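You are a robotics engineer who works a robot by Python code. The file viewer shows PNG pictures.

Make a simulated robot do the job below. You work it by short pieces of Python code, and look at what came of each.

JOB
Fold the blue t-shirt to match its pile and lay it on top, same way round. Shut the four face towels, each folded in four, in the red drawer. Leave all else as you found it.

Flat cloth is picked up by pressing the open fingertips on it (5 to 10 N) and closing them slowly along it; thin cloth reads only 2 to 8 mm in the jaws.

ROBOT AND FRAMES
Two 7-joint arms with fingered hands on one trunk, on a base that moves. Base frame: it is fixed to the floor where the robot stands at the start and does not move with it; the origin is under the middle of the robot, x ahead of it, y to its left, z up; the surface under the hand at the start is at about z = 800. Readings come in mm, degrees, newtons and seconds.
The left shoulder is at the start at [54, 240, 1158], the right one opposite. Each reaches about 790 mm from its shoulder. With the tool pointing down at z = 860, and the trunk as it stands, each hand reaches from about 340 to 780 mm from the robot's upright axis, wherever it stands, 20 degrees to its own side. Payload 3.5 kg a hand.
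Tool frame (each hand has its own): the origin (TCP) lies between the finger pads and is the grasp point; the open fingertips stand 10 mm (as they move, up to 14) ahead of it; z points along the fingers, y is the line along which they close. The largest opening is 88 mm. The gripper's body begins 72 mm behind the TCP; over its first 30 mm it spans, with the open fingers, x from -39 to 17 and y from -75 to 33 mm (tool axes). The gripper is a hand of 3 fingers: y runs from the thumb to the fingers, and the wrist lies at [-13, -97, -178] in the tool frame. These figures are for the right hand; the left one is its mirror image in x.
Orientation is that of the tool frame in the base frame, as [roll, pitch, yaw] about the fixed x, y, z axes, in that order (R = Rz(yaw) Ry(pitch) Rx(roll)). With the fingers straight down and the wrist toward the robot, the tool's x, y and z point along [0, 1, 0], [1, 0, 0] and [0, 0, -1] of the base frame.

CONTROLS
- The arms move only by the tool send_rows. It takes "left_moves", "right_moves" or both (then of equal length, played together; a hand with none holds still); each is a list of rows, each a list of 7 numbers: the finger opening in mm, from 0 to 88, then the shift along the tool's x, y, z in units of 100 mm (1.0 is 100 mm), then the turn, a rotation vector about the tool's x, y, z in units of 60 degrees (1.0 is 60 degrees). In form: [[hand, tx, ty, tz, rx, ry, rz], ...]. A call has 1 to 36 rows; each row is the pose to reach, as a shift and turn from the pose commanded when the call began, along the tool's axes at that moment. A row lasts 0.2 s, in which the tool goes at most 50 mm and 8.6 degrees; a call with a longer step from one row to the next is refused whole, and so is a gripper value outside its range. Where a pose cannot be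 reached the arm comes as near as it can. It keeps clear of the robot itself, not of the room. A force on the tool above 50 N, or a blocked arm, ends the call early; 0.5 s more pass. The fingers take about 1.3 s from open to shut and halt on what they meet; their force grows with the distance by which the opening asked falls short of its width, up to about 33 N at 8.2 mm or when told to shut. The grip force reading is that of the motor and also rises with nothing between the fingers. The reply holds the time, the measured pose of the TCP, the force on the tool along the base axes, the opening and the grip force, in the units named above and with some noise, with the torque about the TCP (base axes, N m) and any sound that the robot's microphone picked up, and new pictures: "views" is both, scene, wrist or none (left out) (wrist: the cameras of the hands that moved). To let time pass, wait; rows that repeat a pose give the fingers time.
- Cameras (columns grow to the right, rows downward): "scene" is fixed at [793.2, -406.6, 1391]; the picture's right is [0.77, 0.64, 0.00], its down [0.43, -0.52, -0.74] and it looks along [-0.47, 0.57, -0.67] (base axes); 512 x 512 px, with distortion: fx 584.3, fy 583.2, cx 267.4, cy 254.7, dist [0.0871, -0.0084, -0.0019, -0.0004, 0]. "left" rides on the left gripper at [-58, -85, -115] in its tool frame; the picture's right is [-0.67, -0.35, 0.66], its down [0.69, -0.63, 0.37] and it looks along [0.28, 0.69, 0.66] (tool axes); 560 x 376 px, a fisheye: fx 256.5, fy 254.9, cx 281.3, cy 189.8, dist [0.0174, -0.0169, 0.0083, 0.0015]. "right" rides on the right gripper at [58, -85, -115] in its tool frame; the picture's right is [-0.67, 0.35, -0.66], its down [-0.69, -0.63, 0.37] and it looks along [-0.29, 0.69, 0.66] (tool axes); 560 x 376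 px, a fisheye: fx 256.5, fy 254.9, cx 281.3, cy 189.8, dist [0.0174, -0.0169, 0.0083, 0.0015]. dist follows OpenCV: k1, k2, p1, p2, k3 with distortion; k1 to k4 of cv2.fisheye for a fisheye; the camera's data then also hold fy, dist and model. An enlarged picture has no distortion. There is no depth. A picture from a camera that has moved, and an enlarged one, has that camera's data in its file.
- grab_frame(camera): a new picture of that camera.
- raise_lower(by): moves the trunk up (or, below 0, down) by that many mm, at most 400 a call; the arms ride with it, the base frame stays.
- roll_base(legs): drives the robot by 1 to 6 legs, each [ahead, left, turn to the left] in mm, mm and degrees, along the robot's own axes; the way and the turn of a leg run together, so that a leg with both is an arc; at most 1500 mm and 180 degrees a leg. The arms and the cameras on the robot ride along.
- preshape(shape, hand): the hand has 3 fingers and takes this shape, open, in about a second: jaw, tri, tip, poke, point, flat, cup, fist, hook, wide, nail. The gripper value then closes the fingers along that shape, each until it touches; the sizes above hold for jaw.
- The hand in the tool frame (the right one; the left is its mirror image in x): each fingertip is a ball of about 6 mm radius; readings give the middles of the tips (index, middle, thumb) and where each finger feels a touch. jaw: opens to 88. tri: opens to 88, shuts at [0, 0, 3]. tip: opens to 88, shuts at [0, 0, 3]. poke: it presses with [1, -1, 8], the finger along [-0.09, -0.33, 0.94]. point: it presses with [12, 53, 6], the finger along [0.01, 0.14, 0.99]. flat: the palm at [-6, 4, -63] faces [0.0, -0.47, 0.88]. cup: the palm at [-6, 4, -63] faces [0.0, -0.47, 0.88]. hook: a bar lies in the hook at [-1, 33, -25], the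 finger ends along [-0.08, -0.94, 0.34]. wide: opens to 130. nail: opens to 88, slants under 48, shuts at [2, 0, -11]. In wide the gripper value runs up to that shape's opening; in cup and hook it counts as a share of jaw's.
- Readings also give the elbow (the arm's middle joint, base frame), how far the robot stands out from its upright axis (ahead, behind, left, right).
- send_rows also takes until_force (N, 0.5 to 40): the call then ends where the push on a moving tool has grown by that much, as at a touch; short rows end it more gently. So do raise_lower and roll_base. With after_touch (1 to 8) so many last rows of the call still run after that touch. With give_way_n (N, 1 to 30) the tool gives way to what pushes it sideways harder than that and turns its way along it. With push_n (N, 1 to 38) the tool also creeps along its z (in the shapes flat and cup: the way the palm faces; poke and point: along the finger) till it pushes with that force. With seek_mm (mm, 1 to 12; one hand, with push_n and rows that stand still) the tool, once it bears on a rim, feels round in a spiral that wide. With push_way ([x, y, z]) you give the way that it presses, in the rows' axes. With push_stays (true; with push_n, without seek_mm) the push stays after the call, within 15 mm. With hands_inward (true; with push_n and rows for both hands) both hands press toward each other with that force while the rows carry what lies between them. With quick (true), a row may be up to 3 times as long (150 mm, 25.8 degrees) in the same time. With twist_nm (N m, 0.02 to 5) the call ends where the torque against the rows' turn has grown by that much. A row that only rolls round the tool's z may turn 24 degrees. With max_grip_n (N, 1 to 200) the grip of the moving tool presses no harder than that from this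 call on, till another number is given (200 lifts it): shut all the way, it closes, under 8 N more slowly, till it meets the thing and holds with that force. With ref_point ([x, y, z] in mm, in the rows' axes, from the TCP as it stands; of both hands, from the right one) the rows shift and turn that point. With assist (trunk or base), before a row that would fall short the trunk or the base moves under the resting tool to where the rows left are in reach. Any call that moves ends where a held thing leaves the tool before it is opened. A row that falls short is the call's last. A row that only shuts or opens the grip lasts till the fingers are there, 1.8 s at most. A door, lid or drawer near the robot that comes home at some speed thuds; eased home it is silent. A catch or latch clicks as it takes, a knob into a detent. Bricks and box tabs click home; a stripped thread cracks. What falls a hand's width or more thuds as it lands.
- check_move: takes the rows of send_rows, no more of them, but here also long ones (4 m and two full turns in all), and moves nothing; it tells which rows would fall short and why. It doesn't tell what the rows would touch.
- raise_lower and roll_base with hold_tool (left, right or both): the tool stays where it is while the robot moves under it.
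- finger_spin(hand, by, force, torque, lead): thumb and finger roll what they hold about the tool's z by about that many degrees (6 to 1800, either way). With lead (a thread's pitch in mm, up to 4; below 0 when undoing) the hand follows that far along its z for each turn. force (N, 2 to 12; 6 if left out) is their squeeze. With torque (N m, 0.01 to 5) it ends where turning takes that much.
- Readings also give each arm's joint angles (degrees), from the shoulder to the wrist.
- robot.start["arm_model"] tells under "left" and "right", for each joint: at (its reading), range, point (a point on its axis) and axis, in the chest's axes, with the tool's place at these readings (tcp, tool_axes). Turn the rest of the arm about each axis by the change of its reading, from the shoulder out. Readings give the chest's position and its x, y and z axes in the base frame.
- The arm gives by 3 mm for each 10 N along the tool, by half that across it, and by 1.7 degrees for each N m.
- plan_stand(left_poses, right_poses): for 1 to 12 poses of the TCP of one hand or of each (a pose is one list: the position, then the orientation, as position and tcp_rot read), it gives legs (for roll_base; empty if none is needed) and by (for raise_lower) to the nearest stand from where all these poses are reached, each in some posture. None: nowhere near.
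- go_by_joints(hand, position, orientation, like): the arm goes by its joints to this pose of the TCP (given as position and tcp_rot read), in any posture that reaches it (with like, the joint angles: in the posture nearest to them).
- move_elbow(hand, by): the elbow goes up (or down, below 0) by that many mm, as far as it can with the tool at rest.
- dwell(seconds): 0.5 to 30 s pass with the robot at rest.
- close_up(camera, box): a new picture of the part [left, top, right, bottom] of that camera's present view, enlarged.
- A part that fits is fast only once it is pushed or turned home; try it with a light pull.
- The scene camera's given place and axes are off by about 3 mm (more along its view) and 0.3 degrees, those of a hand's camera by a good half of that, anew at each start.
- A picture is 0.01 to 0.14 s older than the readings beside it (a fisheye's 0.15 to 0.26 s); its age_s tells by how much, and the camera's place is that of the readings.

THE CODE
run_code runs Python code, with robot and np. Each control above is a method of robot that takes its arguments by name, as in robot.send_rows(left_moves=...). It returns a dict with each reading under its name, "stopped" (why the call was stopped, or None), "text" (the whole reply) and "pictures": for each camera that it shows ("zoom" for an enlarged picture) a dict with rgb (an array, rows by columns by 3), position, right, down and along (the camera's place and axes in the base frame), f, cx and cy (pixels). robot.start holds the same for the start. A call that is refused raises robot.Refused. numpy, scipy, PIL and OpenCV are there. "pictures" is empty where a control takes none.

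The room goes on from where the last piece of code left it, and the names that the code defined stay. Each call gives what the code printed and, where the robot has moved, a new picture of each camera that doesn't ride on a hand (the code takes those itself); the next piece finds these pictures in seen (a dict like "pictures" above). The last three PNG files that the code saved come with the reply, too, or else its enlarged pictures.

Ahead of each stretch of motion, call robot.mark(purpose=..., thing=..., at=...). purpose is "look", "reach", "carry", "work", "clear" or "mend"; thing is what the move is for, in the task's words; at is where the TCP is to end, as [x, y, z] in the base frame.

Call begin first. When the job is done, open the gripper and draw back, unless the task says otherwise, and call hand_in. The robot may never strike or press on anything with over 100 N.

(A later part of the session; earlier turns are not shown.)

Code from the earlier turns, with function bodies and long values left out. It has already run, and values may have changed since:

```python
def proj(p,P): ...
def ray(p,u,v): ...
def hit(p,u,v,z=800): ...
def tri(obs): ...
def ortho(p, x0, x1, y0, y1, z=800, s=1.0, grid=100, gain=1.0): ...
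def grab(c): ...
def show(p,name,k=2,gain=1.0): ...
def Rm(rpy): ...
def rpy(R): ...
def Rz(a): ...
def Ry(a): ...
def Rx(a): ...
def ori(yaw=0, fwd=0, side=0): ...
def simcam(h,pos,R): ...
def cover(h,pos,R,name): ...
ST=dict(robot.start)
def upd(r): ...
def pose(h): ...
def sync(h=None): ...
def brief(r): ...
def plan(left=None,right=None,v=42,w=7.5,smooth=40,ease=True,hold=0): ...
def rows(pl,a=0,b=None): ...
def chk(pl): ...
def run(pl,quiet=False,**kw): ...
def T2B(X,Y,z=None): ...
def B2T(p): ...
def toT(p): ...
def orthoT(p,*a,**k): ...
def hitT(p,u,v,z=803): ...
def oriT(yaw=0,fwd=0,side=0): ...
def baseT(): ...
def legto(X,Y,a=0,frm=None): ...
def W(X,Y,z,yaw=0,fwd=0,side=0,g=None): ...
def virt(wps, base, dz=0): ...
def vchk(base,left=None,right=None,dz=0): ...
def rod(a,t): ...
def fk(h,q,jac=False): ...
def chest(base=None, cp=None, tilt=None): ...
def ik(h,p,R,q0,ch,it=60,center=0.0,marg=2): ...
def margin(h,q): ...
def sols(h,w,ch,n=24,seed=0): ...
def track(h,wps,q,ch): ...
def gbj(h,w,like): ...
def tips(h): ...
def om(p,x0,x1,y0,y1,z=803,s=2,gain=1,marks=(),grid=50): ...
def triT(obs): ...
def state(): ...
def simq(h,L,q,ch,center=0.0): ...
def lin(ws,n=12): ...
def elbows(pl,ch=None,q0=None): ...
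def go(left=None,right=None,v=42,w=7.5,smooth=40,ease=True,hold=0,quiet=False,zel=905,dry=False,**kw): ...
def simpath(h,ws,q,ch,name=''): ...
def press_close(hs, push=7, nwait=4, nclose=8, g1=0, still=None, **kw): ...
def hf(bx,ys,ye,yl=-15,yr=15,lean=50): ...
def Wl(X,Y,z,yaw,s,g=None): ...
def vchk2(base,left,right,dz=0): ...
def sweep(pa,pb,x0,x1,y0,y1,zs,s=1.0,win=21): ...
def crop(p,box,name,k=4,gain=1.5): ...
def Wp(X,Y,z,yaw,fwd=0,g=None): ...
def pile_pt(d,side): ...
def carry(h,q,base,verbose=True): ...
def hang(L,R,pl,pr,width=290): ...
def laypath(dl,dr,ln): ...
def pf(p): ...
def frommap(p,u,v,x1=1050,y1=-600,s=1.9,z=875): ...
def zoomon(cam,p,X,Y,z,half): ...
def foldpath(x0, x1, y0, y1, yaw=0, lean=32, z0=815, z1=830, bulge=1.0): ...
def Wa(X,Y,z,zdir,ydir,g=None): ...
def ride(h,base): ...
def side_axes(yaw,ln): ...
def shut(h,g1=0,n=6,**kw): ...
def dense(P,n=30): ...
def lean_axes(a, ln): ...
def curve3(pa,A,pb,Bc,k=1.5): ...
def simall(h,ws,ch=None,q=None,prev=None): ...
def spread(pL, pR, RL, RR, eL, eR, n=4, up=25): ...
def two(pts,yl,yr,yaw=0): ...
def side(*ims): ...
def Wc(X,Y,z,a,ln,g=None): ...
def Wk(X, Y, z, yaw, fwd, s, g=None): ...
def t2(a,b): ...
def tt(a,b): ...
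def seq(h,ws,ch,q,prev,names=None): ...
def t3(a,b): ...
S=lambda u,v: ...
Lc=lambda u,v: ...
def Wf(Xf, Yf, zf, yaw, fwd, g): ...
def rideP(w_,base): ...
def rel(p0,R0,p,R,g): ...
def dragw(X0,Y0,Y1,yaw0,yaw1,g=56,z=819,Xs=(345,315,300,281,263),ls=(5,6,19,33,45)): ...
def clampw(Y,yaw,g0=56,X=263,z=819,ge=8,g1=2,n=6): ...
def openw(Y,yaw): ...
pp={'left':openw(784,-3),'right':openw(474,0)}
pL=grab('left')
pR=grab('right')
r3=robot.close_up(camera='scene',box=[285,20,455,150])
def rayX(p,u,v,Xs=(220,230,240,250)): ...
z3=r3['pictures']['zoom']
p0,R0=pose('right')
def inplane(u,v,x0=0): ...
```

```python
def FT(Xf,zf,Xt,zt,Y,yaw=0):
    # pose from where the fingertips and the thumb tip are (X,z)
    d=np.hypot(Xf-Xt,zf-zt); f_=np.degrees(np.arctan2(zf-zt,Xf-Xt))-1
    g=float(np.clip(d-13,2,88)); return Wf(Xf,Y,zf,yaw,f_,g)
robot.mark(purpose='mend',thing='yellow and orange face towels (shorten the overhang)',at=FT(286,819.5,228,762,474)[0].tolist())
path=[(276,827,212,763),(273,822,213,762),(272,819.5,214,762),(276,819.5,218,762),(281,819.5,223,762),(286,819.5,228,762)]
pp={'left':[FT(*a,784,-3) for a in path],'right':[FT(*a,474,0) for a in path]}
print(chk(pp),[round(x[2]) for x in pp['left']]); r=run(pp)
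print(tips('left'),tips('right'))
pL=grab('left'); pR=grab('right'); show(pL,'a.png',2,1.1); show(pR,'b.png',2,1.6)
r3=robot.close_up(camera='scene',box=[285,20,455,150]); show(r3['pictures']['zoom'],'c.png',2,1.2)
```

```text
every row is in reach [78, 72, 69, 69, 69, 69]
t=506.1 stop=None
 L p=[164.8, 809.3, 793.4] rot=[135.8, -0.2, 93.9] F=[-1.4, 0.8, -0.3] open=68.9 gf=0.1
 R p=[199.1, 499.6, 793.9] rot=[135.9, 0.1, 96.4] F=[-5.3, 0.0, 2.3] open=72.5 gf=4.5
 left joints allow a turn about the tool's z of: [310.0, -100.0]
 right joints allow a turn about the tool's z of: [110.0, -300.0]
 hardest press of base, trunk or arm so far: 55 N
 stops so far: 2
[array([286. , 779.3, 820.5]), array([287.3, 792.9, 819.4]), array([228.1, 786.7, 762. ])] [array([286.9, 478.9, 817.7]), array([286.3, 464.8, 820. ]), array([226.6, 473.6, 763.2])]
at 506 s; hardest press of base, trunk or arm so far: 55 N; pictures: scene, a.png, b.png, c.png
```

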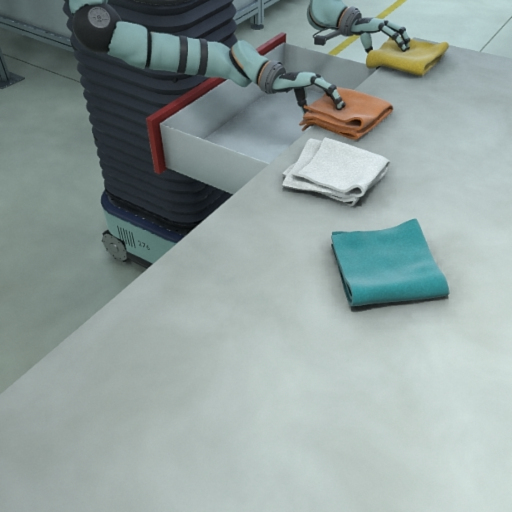

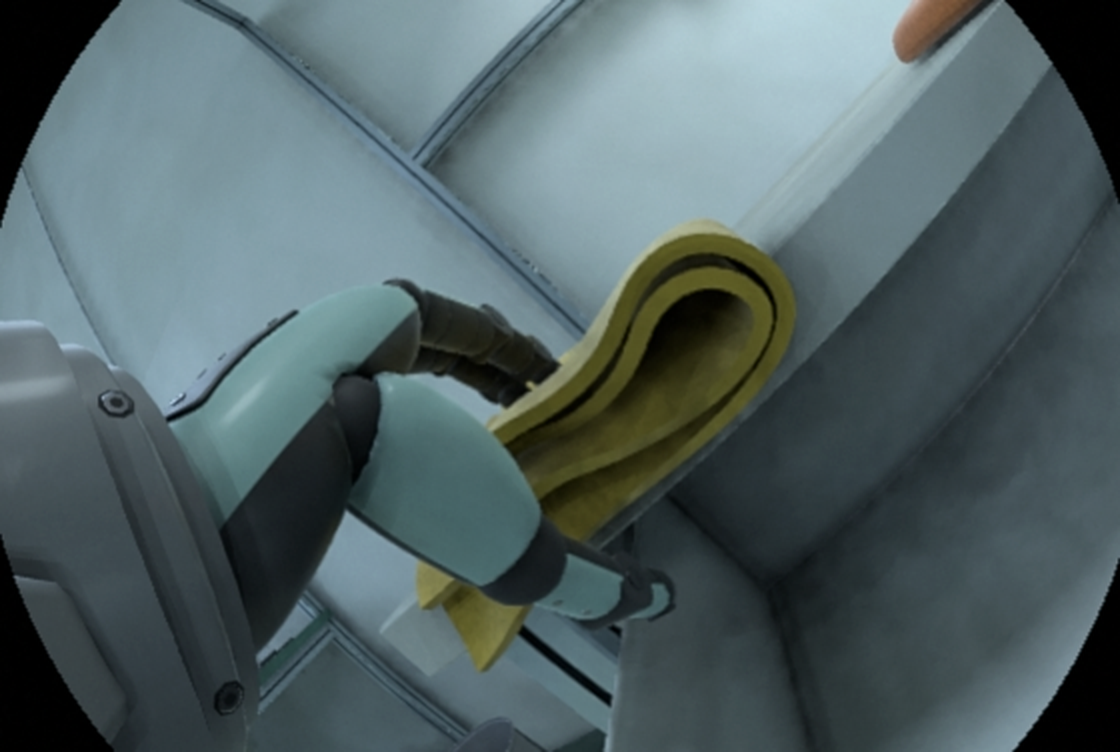

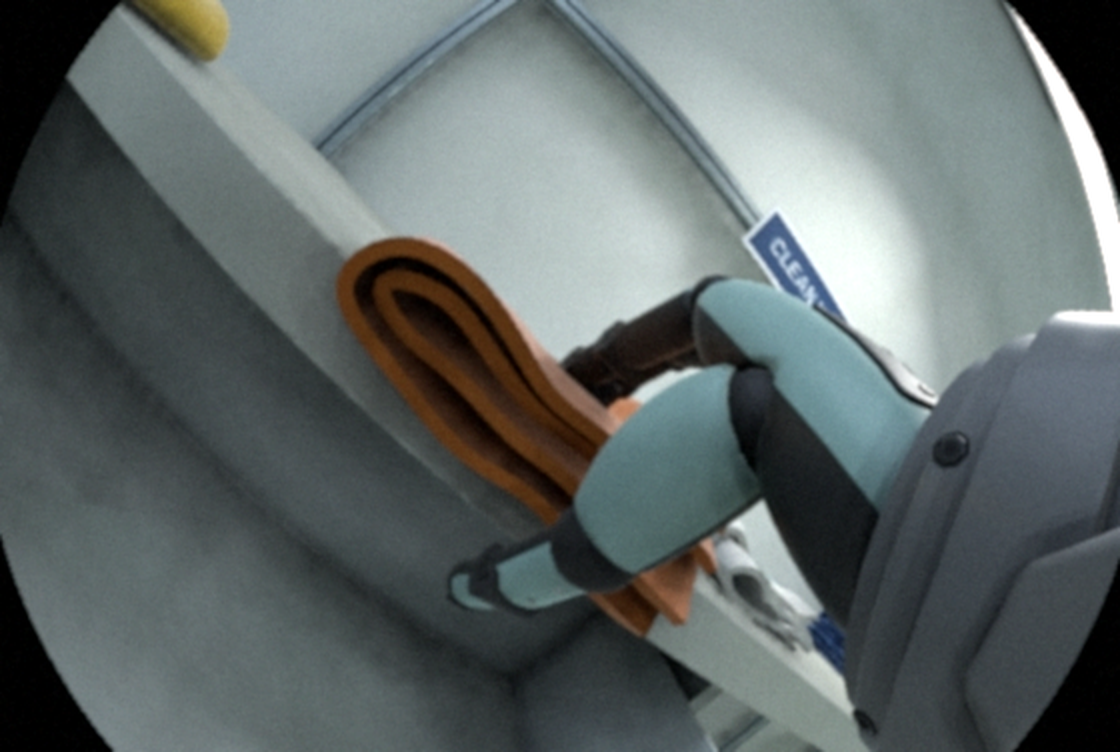

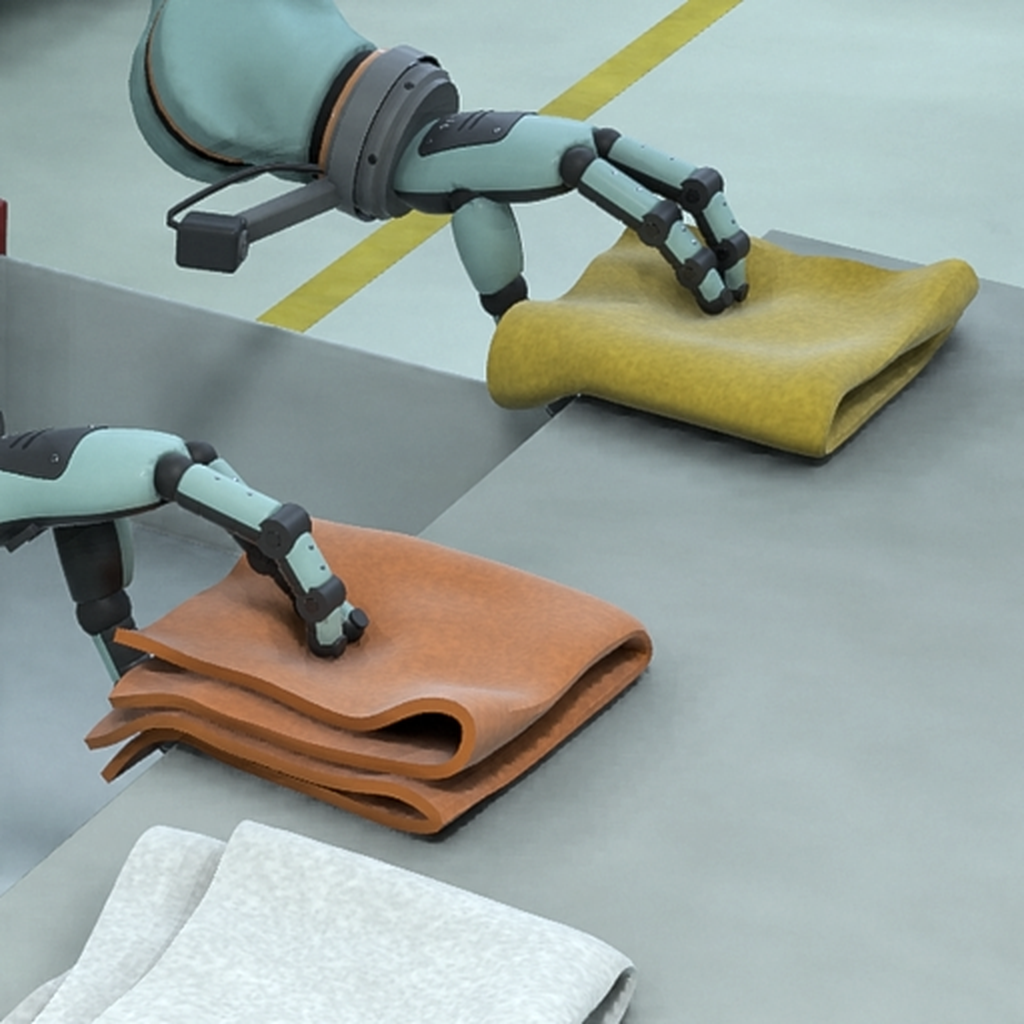

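```python
for uv in((700,450),(640,495),(588,540),(525,615),(485,670)): print('Y',rayX(pL,uv[0]/2,uv[1]/2))
for uv in((440,440),(500,490),(545,522),(600,607),(642,637)): print('O',rayX(pR,uv[0]/2,uv[1]/2))
z3=r3['pictures']['zoom']
print('orange bottom corner',triT([(pR,642/2,637/2),(z3,106/2,782/2)]),'2nd',triT([(pR,682/2,623/2),(z3,90/2,748/2)]))
print(ST['right_fingertips'],ST['left_fingertips'])
r1=robot.close_up(camera='right',box=[140,130,380,350]); show(r1['pictures']['zoom'],'a.png',2,2.2)
r2=robot.close_up(camera='left',box=[200,130,440,370]); show(r2['pictures']['zoom'],'b.png',2,1.5)
```

```text
Y [[220.0, 750.0, 785.0], [230.0, 752.0, 782.0], [240.0, 753.0, 780.0], [250.0, 755.0, 777.0]]
Y [[220.0, 767.0, 787.0], [230.0, 770.0, 784.0], [240.0, 773.0, 781.0], [250.0, 777.0, 779.0]]
Y [[220.0, 784.0, 787.0], [230.0, 789.0, 784.0], [240.0, 794.0, 781.0], [250.0, 798.0, 779.0]]
Y [[220.0, 813.0, 782.0], [230.0, 820.0, 779.0], [240.0, 828.0, 775.0], [250.0, 835.0, 772.0]]
Y [[220.0, 838.0, 775.0], [230.0, 848.0, 771.0], [240.0, 858.0, 768.0], [250.0, 867.0, 764.0]]
O [[220.0, 510.0, 790.0], [230.0, 508.0, 787.0], [240.0, 506.0, 785.0], [250.0, 503.0, 782.0]]
O [[220.0, 492.0, 790.0], [230.0, 488.0, 788.0], [240.0, 484.0, 785.0], [250.0, 480.0, 783.0]]
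O [[220.0, 478.0, 792.0], [230.0, 473.0, 789.0], [240.0, 468.0, 787.0], [250.0, 463.0, 785.0]]
O [[220.0, 448.0, 783.0], [230.0, 440.0, 780.0], [240.0, 432.0, 777.0], [250.0, 425.0, 774.0]]
O [[220.0, 429.0, 783.0], [230.0, 420.0, 780.0], [240.0, 410.0, 777.0], [250.0, 401.0, 774.0]]
orange bottom corner (array([232.8, 416.7, 779. ]), [0.3, 0.3]) 2nd (array([228. , 414. , 791.7]), [0.6, 0.6])
[[5.1, 39.9, 5.5], [-9.0, 41.1, 3.5], [-0.2, -41.3, 2.7]] [[-4.7, 41.0, 2.1], [9.0, 40.8, 3.4], [-0.1, -41.4, 3.5]]
at 506 s; hardest press of base, trunk or arm so far: 55 N; pictures: a.png, b.png
```

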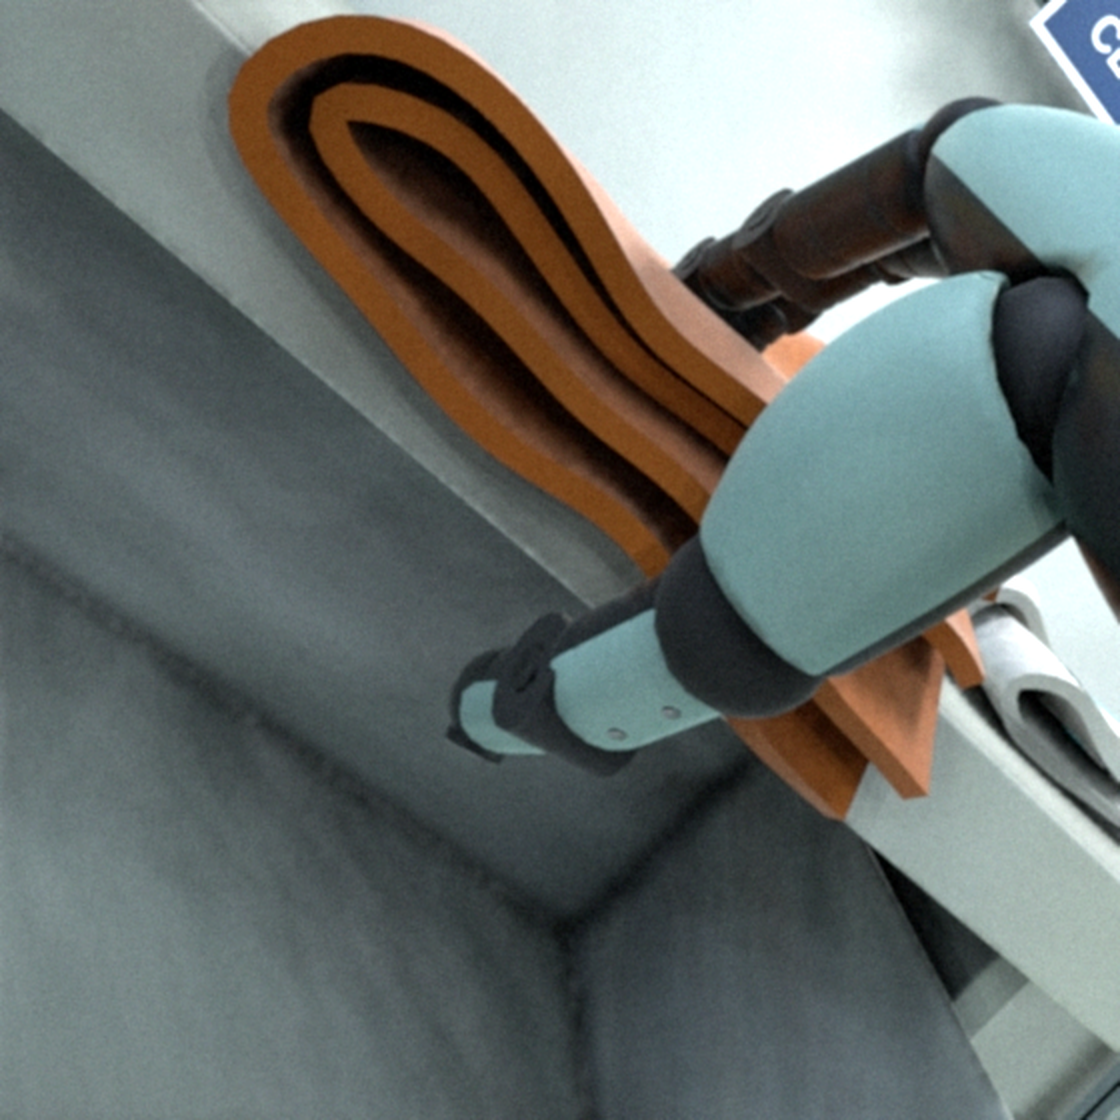

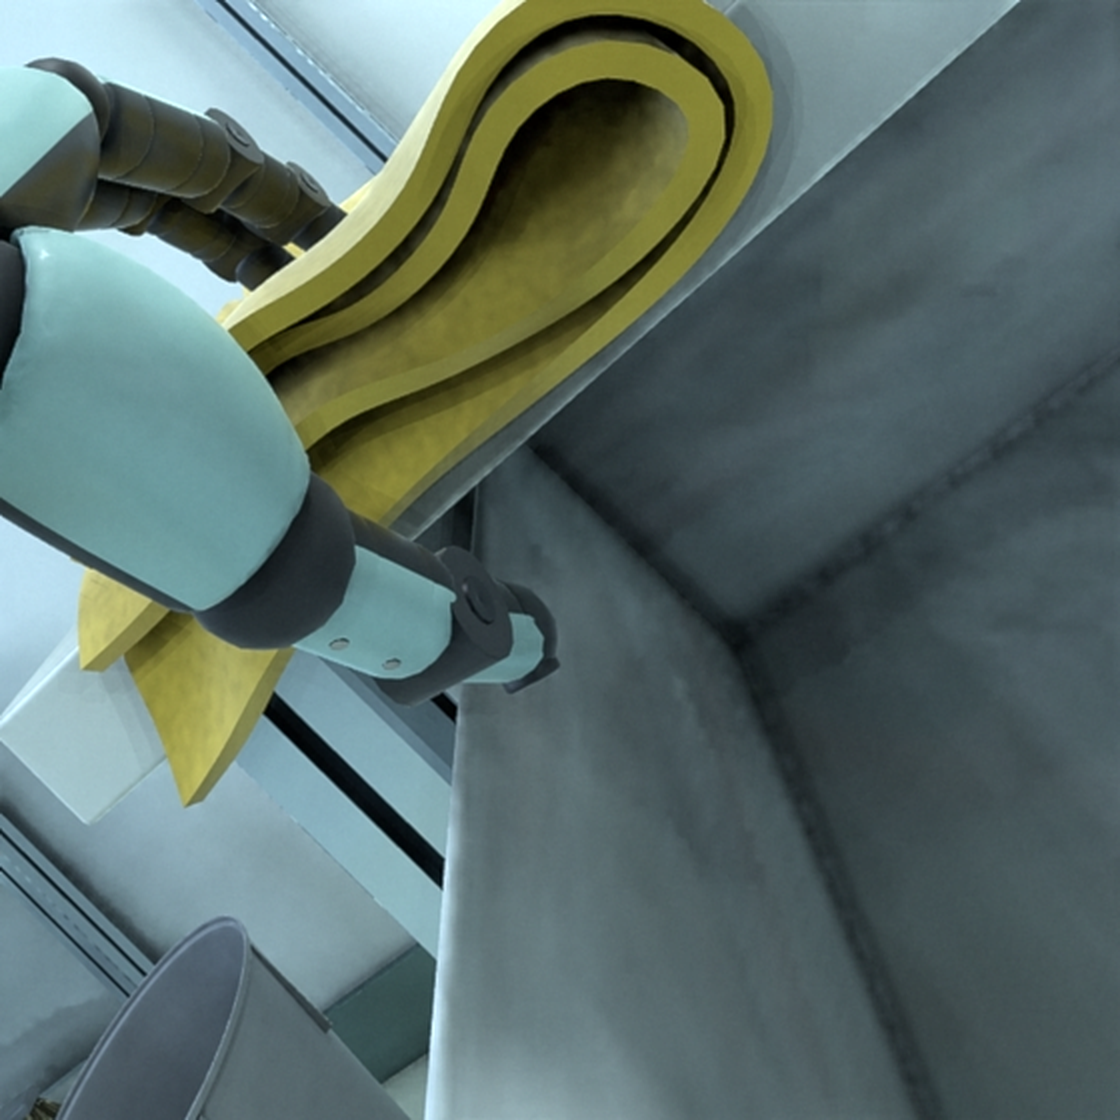

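```python
robot.mark(purpose='reach',thing='yellow and orange face towels (clamp the edge)',at=FT(258,824,246,807,474)[0].tolist())
path=[(286,819.5,234,762),(286,819.5,240,763),(286,820.5,246,765),(285,827,246,772),(282,832,246,780),(277,834,246,789),(270,834,246,798),(264,830,246,803),(258,824,246,807)]
pp={'left':[FT(*a,784,-3) for a in path],'right':[FT(*a,474,0) for a in path]}
for h in pp: pp[h].append((pp[h][-1][0],pp[h][-1][1],2.))
print(chk(pp),[round(x[2]) for x in pp['left']],elbows(pp)); r=run(pp,max_grip_n=14)
print(tips('left'),tips('right'))
r1=robot.close_up(camera='right',box=[140,130,380,350]); show(r1['pictures']['zoom'],'a.png',2,2.2)
r2=robot.close_up(camera='left',box=[200,130,440,370]); show(r2['pictures']['zoom'],'b.png',2,1.5)
r3=robot.close_up(camera='scene',box=[285,20,455,150]); show(r3['pictures']['zoom'],'c.png',2,1.2)
```

```text
every row is in reach [65, 60, 55, 54, 50, 42, 30, 19, 8, 2] {'left': {'zmin': None, 'last': array([ -99., 1022.,  965.]), 'err': 0, 'marg': 33, 'wrist': 824, 'q': array([ 44.,  34., -71.,  83., -35., -70., 135.])}, 'right': {'zmin': None, 'last': array([-158.,  283.,  934.]), 'err': 0, 'marg': 42, 'wrist': 824, 'q': array([ 29.,  35., -49.,  86., -49., -54., 124.])}}
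t=509.2 stop=None
 L p=[159.7, 807.2, 817.2] rot=[126.1, 0.1, 93.8] F=[0.0, 1.0, -1.0] open=8.6 gf=14.9
 R p=[194.6, 498.8, 817.4] rot=[126.1, -0.1, 96.5] F=[-1.6, -1.1, 0.0] open=13.0 gf=13.4
 left joints allow a turn about the tool's z of: [300.0, -100.0]
 right joints allow a turn about the tool's z of: [100.0, -290.0]
 hardest press of base, trunk or arm so far: 55 N
 stops so far: 2
[array([257.3, 778.4, 822.4]), array([258. , 792.4, 822.8]), array([245.4, 783. , 807.8])] [array([259.1, 478.8, 824.5]), array([259.2, 463.9, 825.7]), array([246.1, 473.1, 809.7])]
at 509 s; hardest press of base, trunk or arm so far: 55 N; pictures: scene, a.png, b.png, c.png
```

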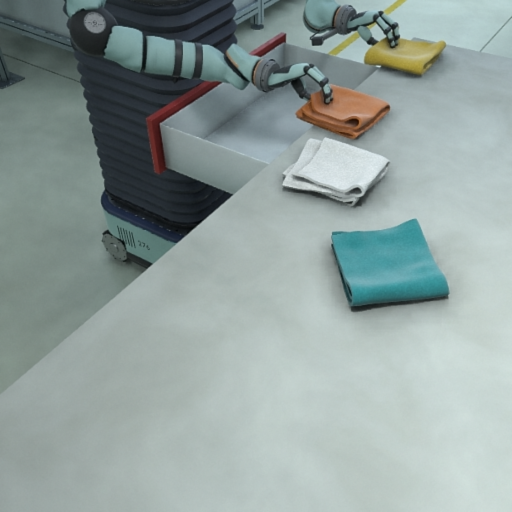

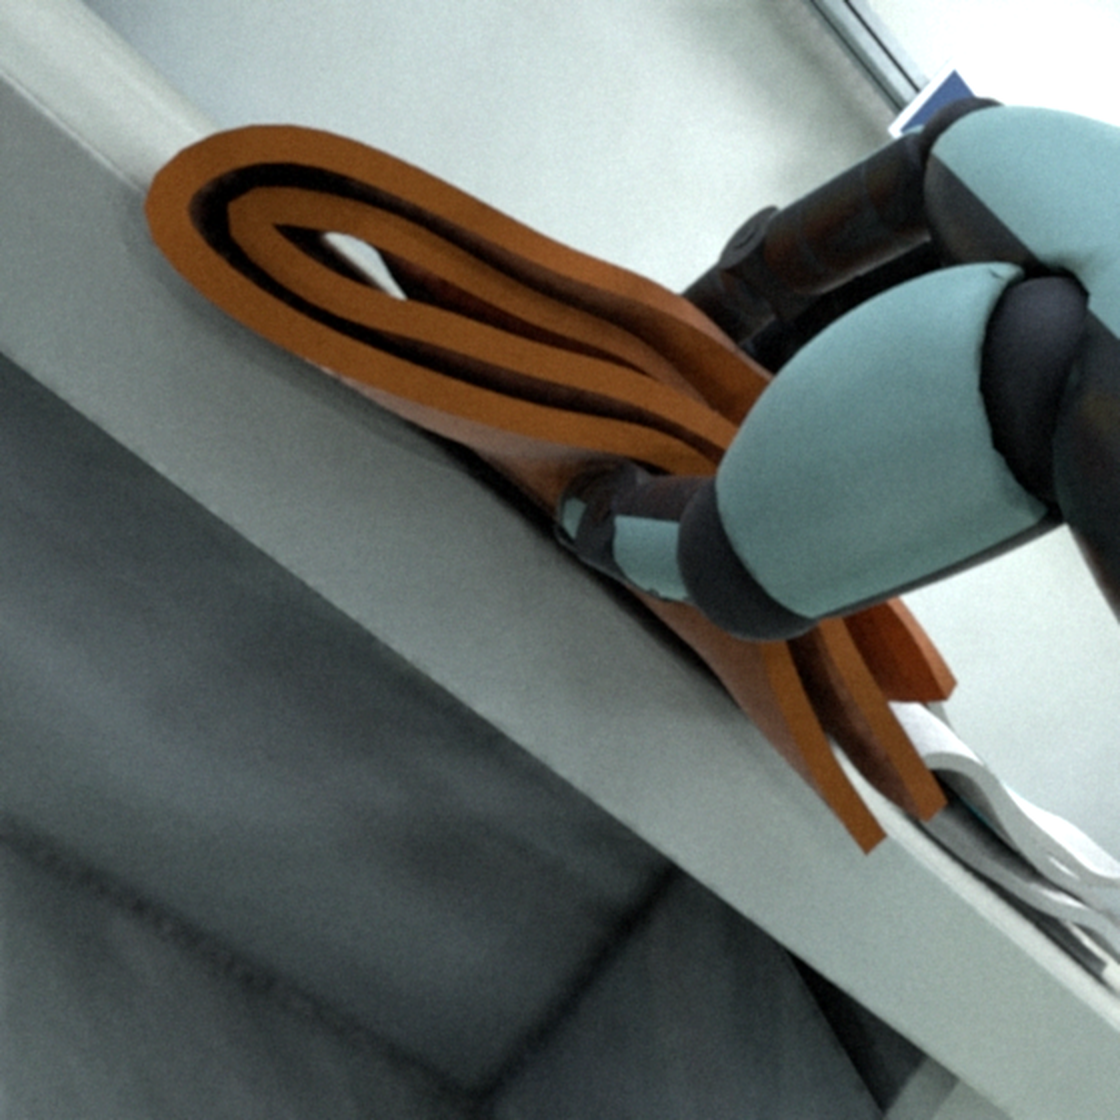

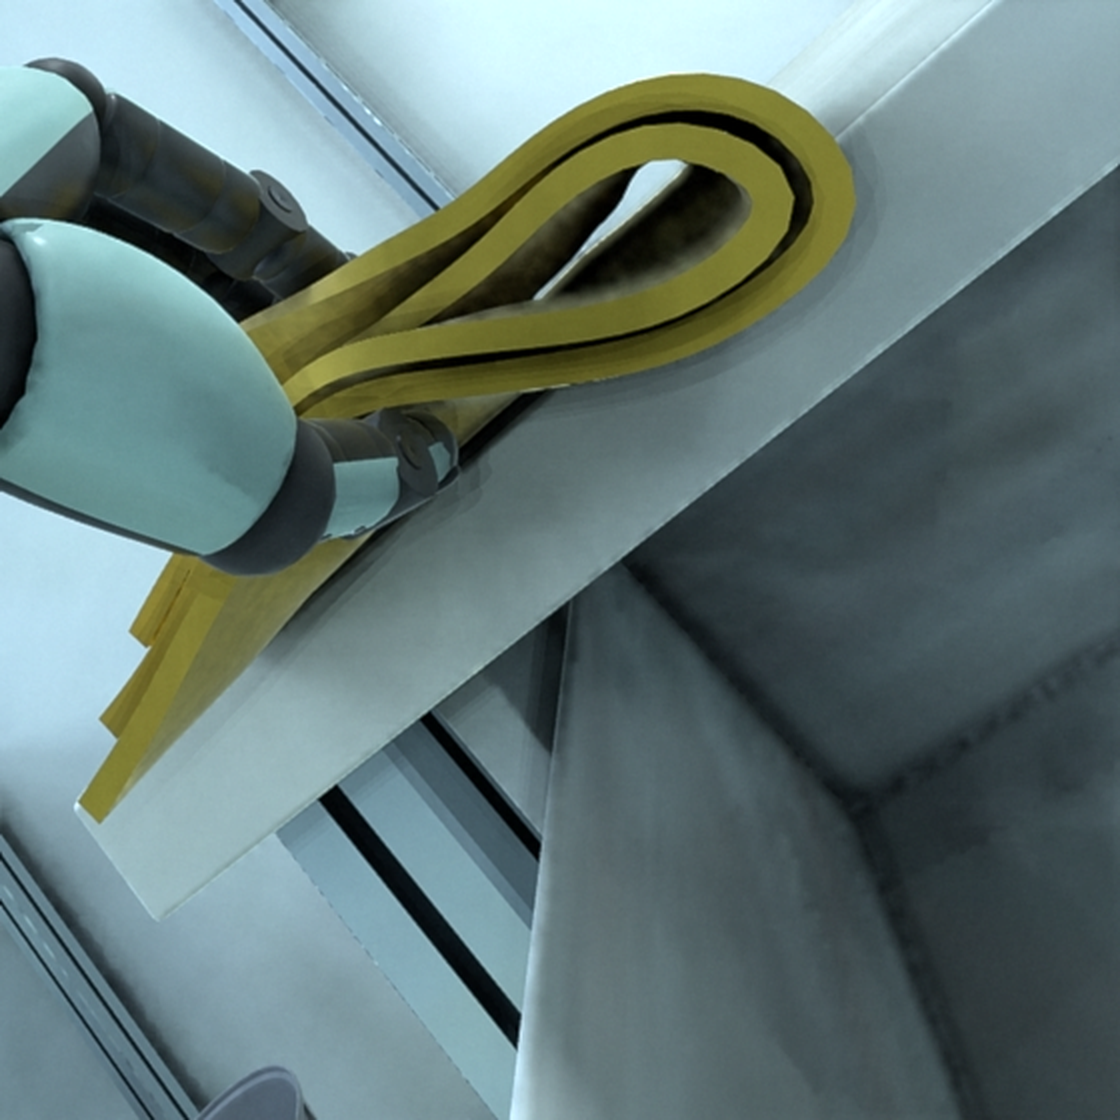

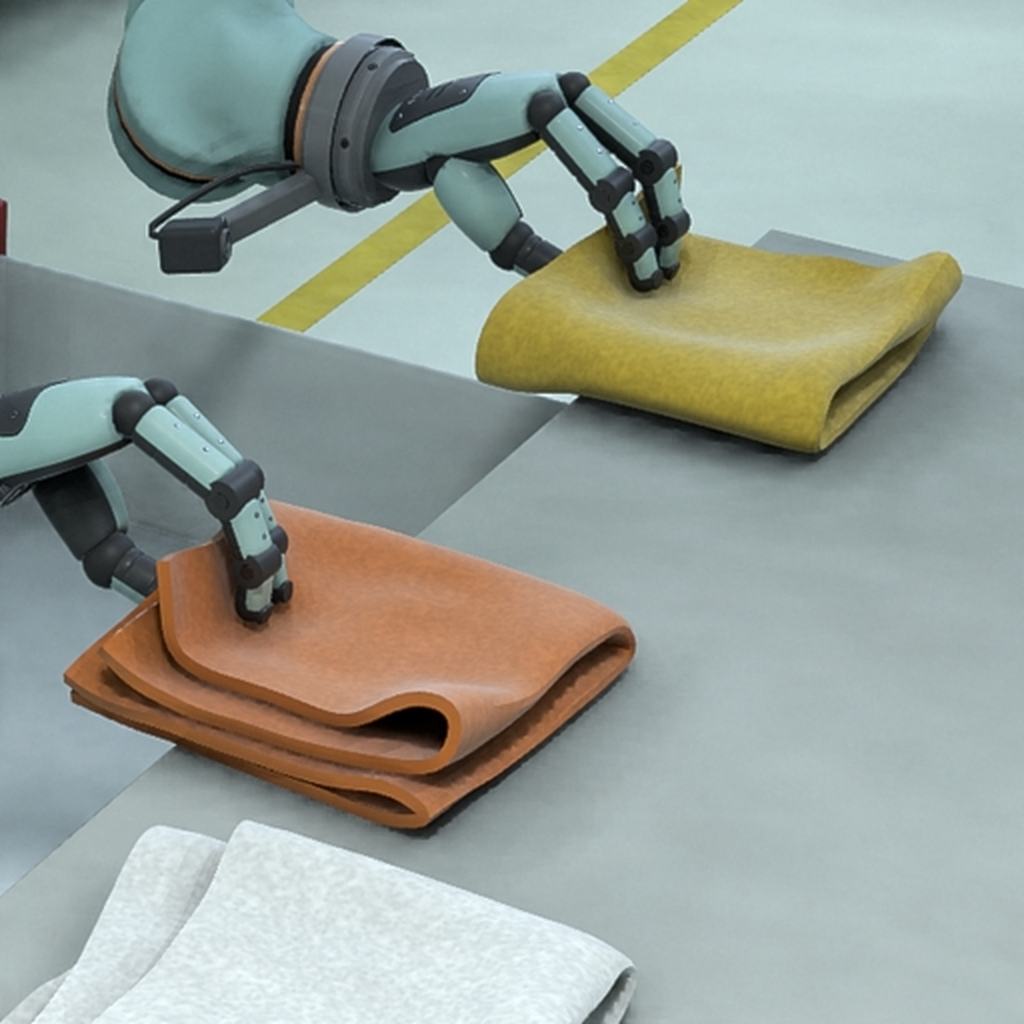

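```python
robot.mark(purpose='carry',thing='yellow and orange face towels (into the red drawer)',at=T2B(190,445,885).tolist())
sync()
LW=[W(238,780,865,-3,50),W(203,750,905,-1,44),W(190,680,885,0,40)]
RW=[W(238,472,865,0,50),W(203,462,905,0,44),W(190,445,885,0,40)]
r=go(LW,RW,v=24,smooth=30)
pL=grab('left'); pR=grab('right'); show(pL,'a.png',2,1.1); show(pR,'b.png',2,1.6)
r3=robot.close_up(camera='scene',box=[230,0,430,170]); show(r3['pictures']['zoom'],'c.png',2,1.2)
```

```text
t=511.6 stop=None
 L p=[111.0, 696.7, 884.5] rot=[139.9, -0.1, 96.4] F=[-0.1, 0.2, 0.5] open=5.3 gf=13.5
 R p=[139.0, 463.8, 884.8] rot=[140.0, -0.1, 96.5] F=[-2.2, -0.4, -0.3] open=9.4 gf=14.5
 left joints allow a turn about the tool's z of: [180.0, -60.0]
 right joints allow a turn about the tool's z of: [90.0, -300.0]
 hardest press of base, trunk or arm so far: 55 N
 stops so far: 2
at 513 s; hardest press of base, trunk or arm so far: 55 N; pictures: scene, a.png, b.png, c.png
```

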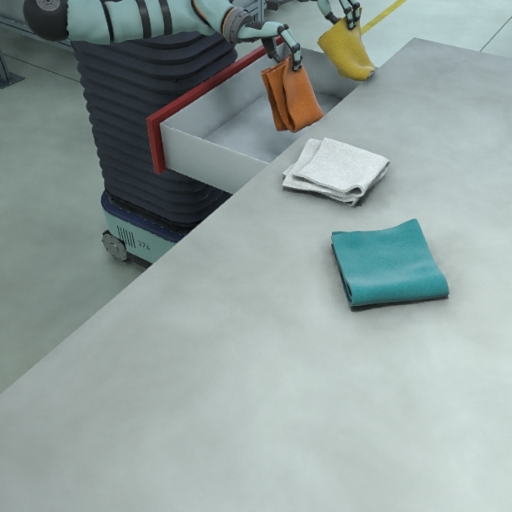

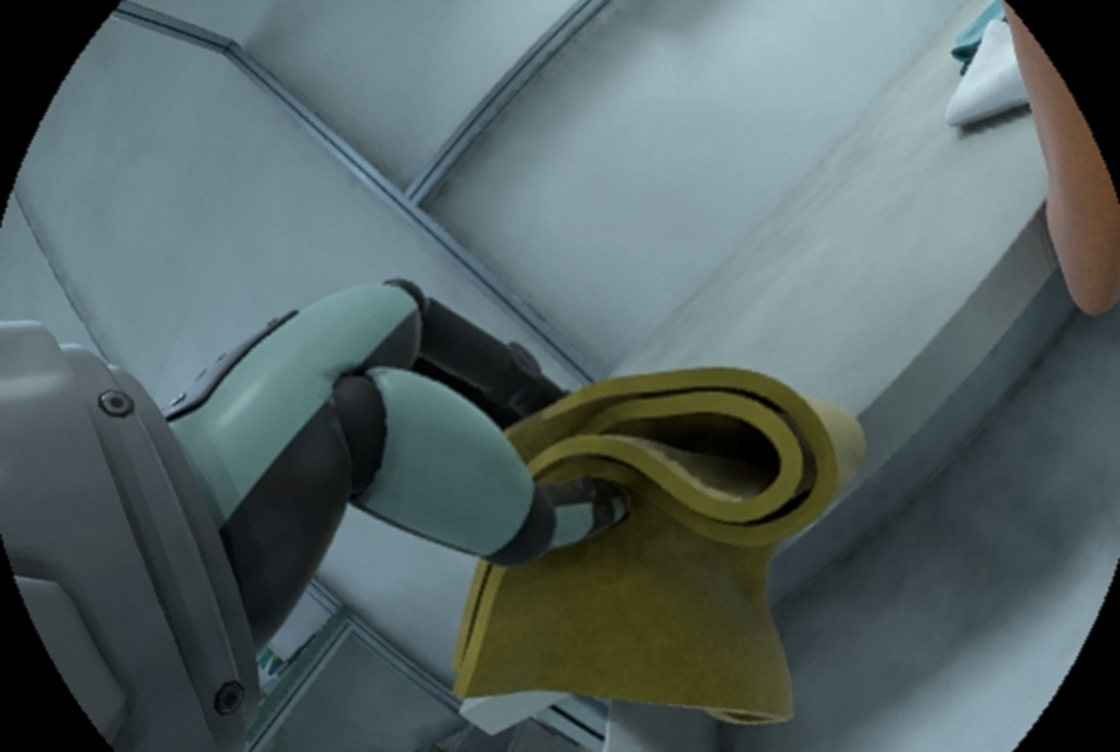

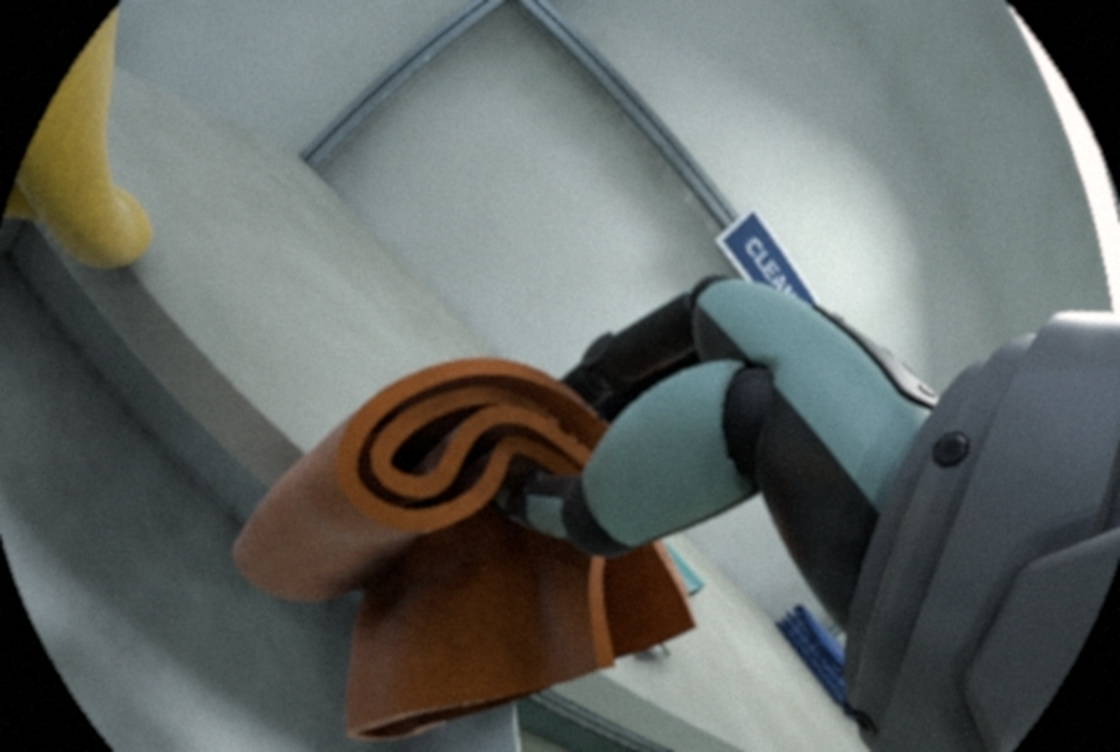

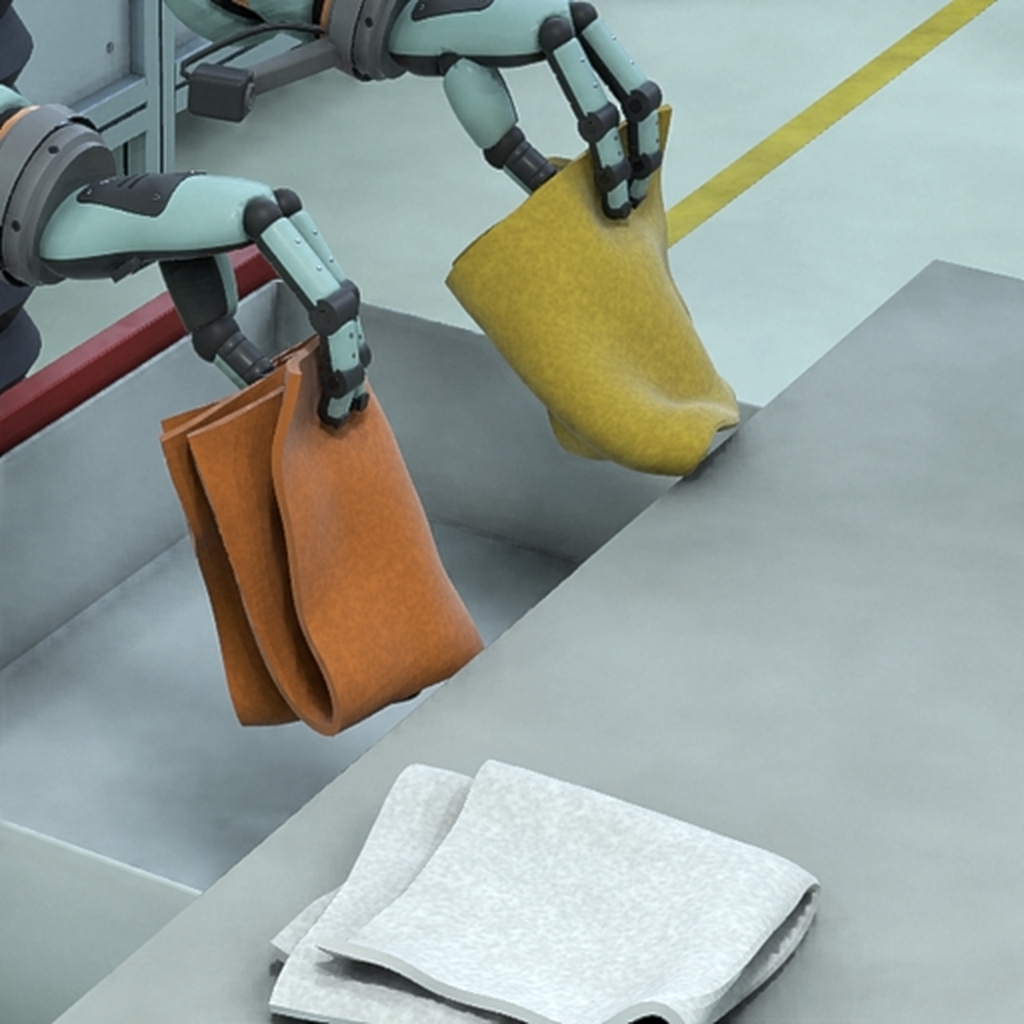

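```python
z3=r3['pictures']['zoom']
print('orange lower half, fold end',triT([(pR,350/2,735/2),(z3,243/2,724/2)]))
print('orange bottom layer free corner',triT([(pR,610/2,667/2),(z3,163/2,428/2)]))
print('orange spine bottom',triT([(pR,240/2,565/2),(z3,486/2,650/2)]),triT([(pL,1095/2,312/2),(pR,270/2,598/2)]))
print('yellow spine bottom',triT([(pR,110/2,265/2),(z3,685/2,474/2)]))
print('yellow lower half fold end',triT([(pL,790/2,718/2),(z3,570/2,452/2)]))
LW=[W(175,675,880,0,30),W(185,670,835,0,20),W(220,668,780,0,16),W(195,668,738,0,16),W(150,668,695,0,16),W(118,668,674,0,15)]
RW=[W(185,445,868,0,30),W(200,448,828,0,20),W(220,450,780,0,16),W(195,450,738,0,16),W(150,450,695,0,16),W(118,450,674,0,15)]
pp=go(LW,RW,v=20,smooth=20,dry=True)
print([np.round(B2T(x[0]))[[0,2]].tolist() for x in pp['left']])
```

```text
orange lower half, fold end (array([172.1, 421.2, 759.2]), [1.6, 1.6])
orange bottom layer free corner (array([132. , 421.7, 874.9]), [0.1, 0.1])
orange spine bottom (array([227.4, 498. , 764.6]), [13.0, 13.0]) (array([242.8, 468. , 738.8]), [5.6, 5.6])
yellow spine bottom (array([257.2, 632.4, 798.4]), [5.0, 5.0])
yellow lower half fold end (array([173.5, 693.9, 765.4]), [2.0, 2.0])
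every row is in reach 15 rows
  left {'zmin': None, 'last': array([-130.,  931.,  912.]), 'err': 0, 'marg': 37, 'wrist': 821, 'q': array([ 38.,  14., -70.,  79.,   2., -78., 111.])}
  right {'zmin': None, 'last': array([-204.,  247.,  935.]), 'err': 0, 'marg': 28, 'wrist': 821, 'q': array([ 21.,  42., -53.,  95.,  -4., -55.,  95.])}
[[184.0, 883.0], [178.0, 873.0], [181.0, 854.0], [187.0, 835.0], [196.0, 817.0], [207.0, 800.0], [215.0, 782.0], [210.0, 764.0], [200.0, 747.0], [187.0, 731.0], [173.0, 717.0], [158.0, 703.0], [143.0, 691.0], [126.0, 679.0], [118.0, 674.0]]
at 513 s; hardest press of base, trunk or arm so far: 55 N; pictures: scene
```

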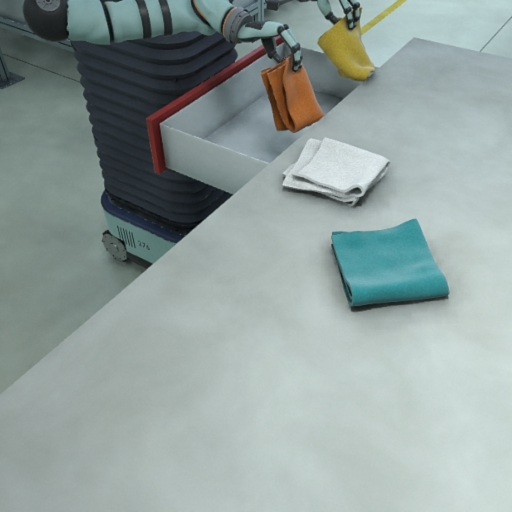

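```python
LW=[W(174,675,880,0,30),W(186,670,835,0,19),W(218,668,795,0,14)]
RW=[W(184,445,868,0,30),W(196,448,830,0,19),W(218,450,795,0,14)]
r=go(LW,RW,v=22,smooth=20)
pL=grab('left'); pR=grab('right'); show(pL,'a.png',2,1.3); show(pR,'b.png',2,1.8)
r3=robot.close_up(camera='scene',box=[230,20,400,190]); show(r3['pictures']['zoom'],'c.png',2,1.2)
```

```text
t=515.1 stop=None
 L p=[141.2, 688.6, 795.2] rot=[165.9, -0.1, 96.6] F=[-0.3, 1.1, -0.2] open=1.2 gf=3.0
 R p=[165.3, 471.6, 795.7] rot=[166.1, 0.2, 96.4] F=[-2.3, -0.7, -0.6] open=6.5 gf=14.1
 left joints allow a turn about the tool's z of: [60.0, -70.0]
 right joints allow a turn about the tool's z of: [130.0, -50.0]
 hardest press of base, trunk or arm so far: 55 N
 stops so far: 2
at 516 s; hardest press of base, trunk or arm so far: 55 N; pictures: scene, a.png, b.png, c.png
```

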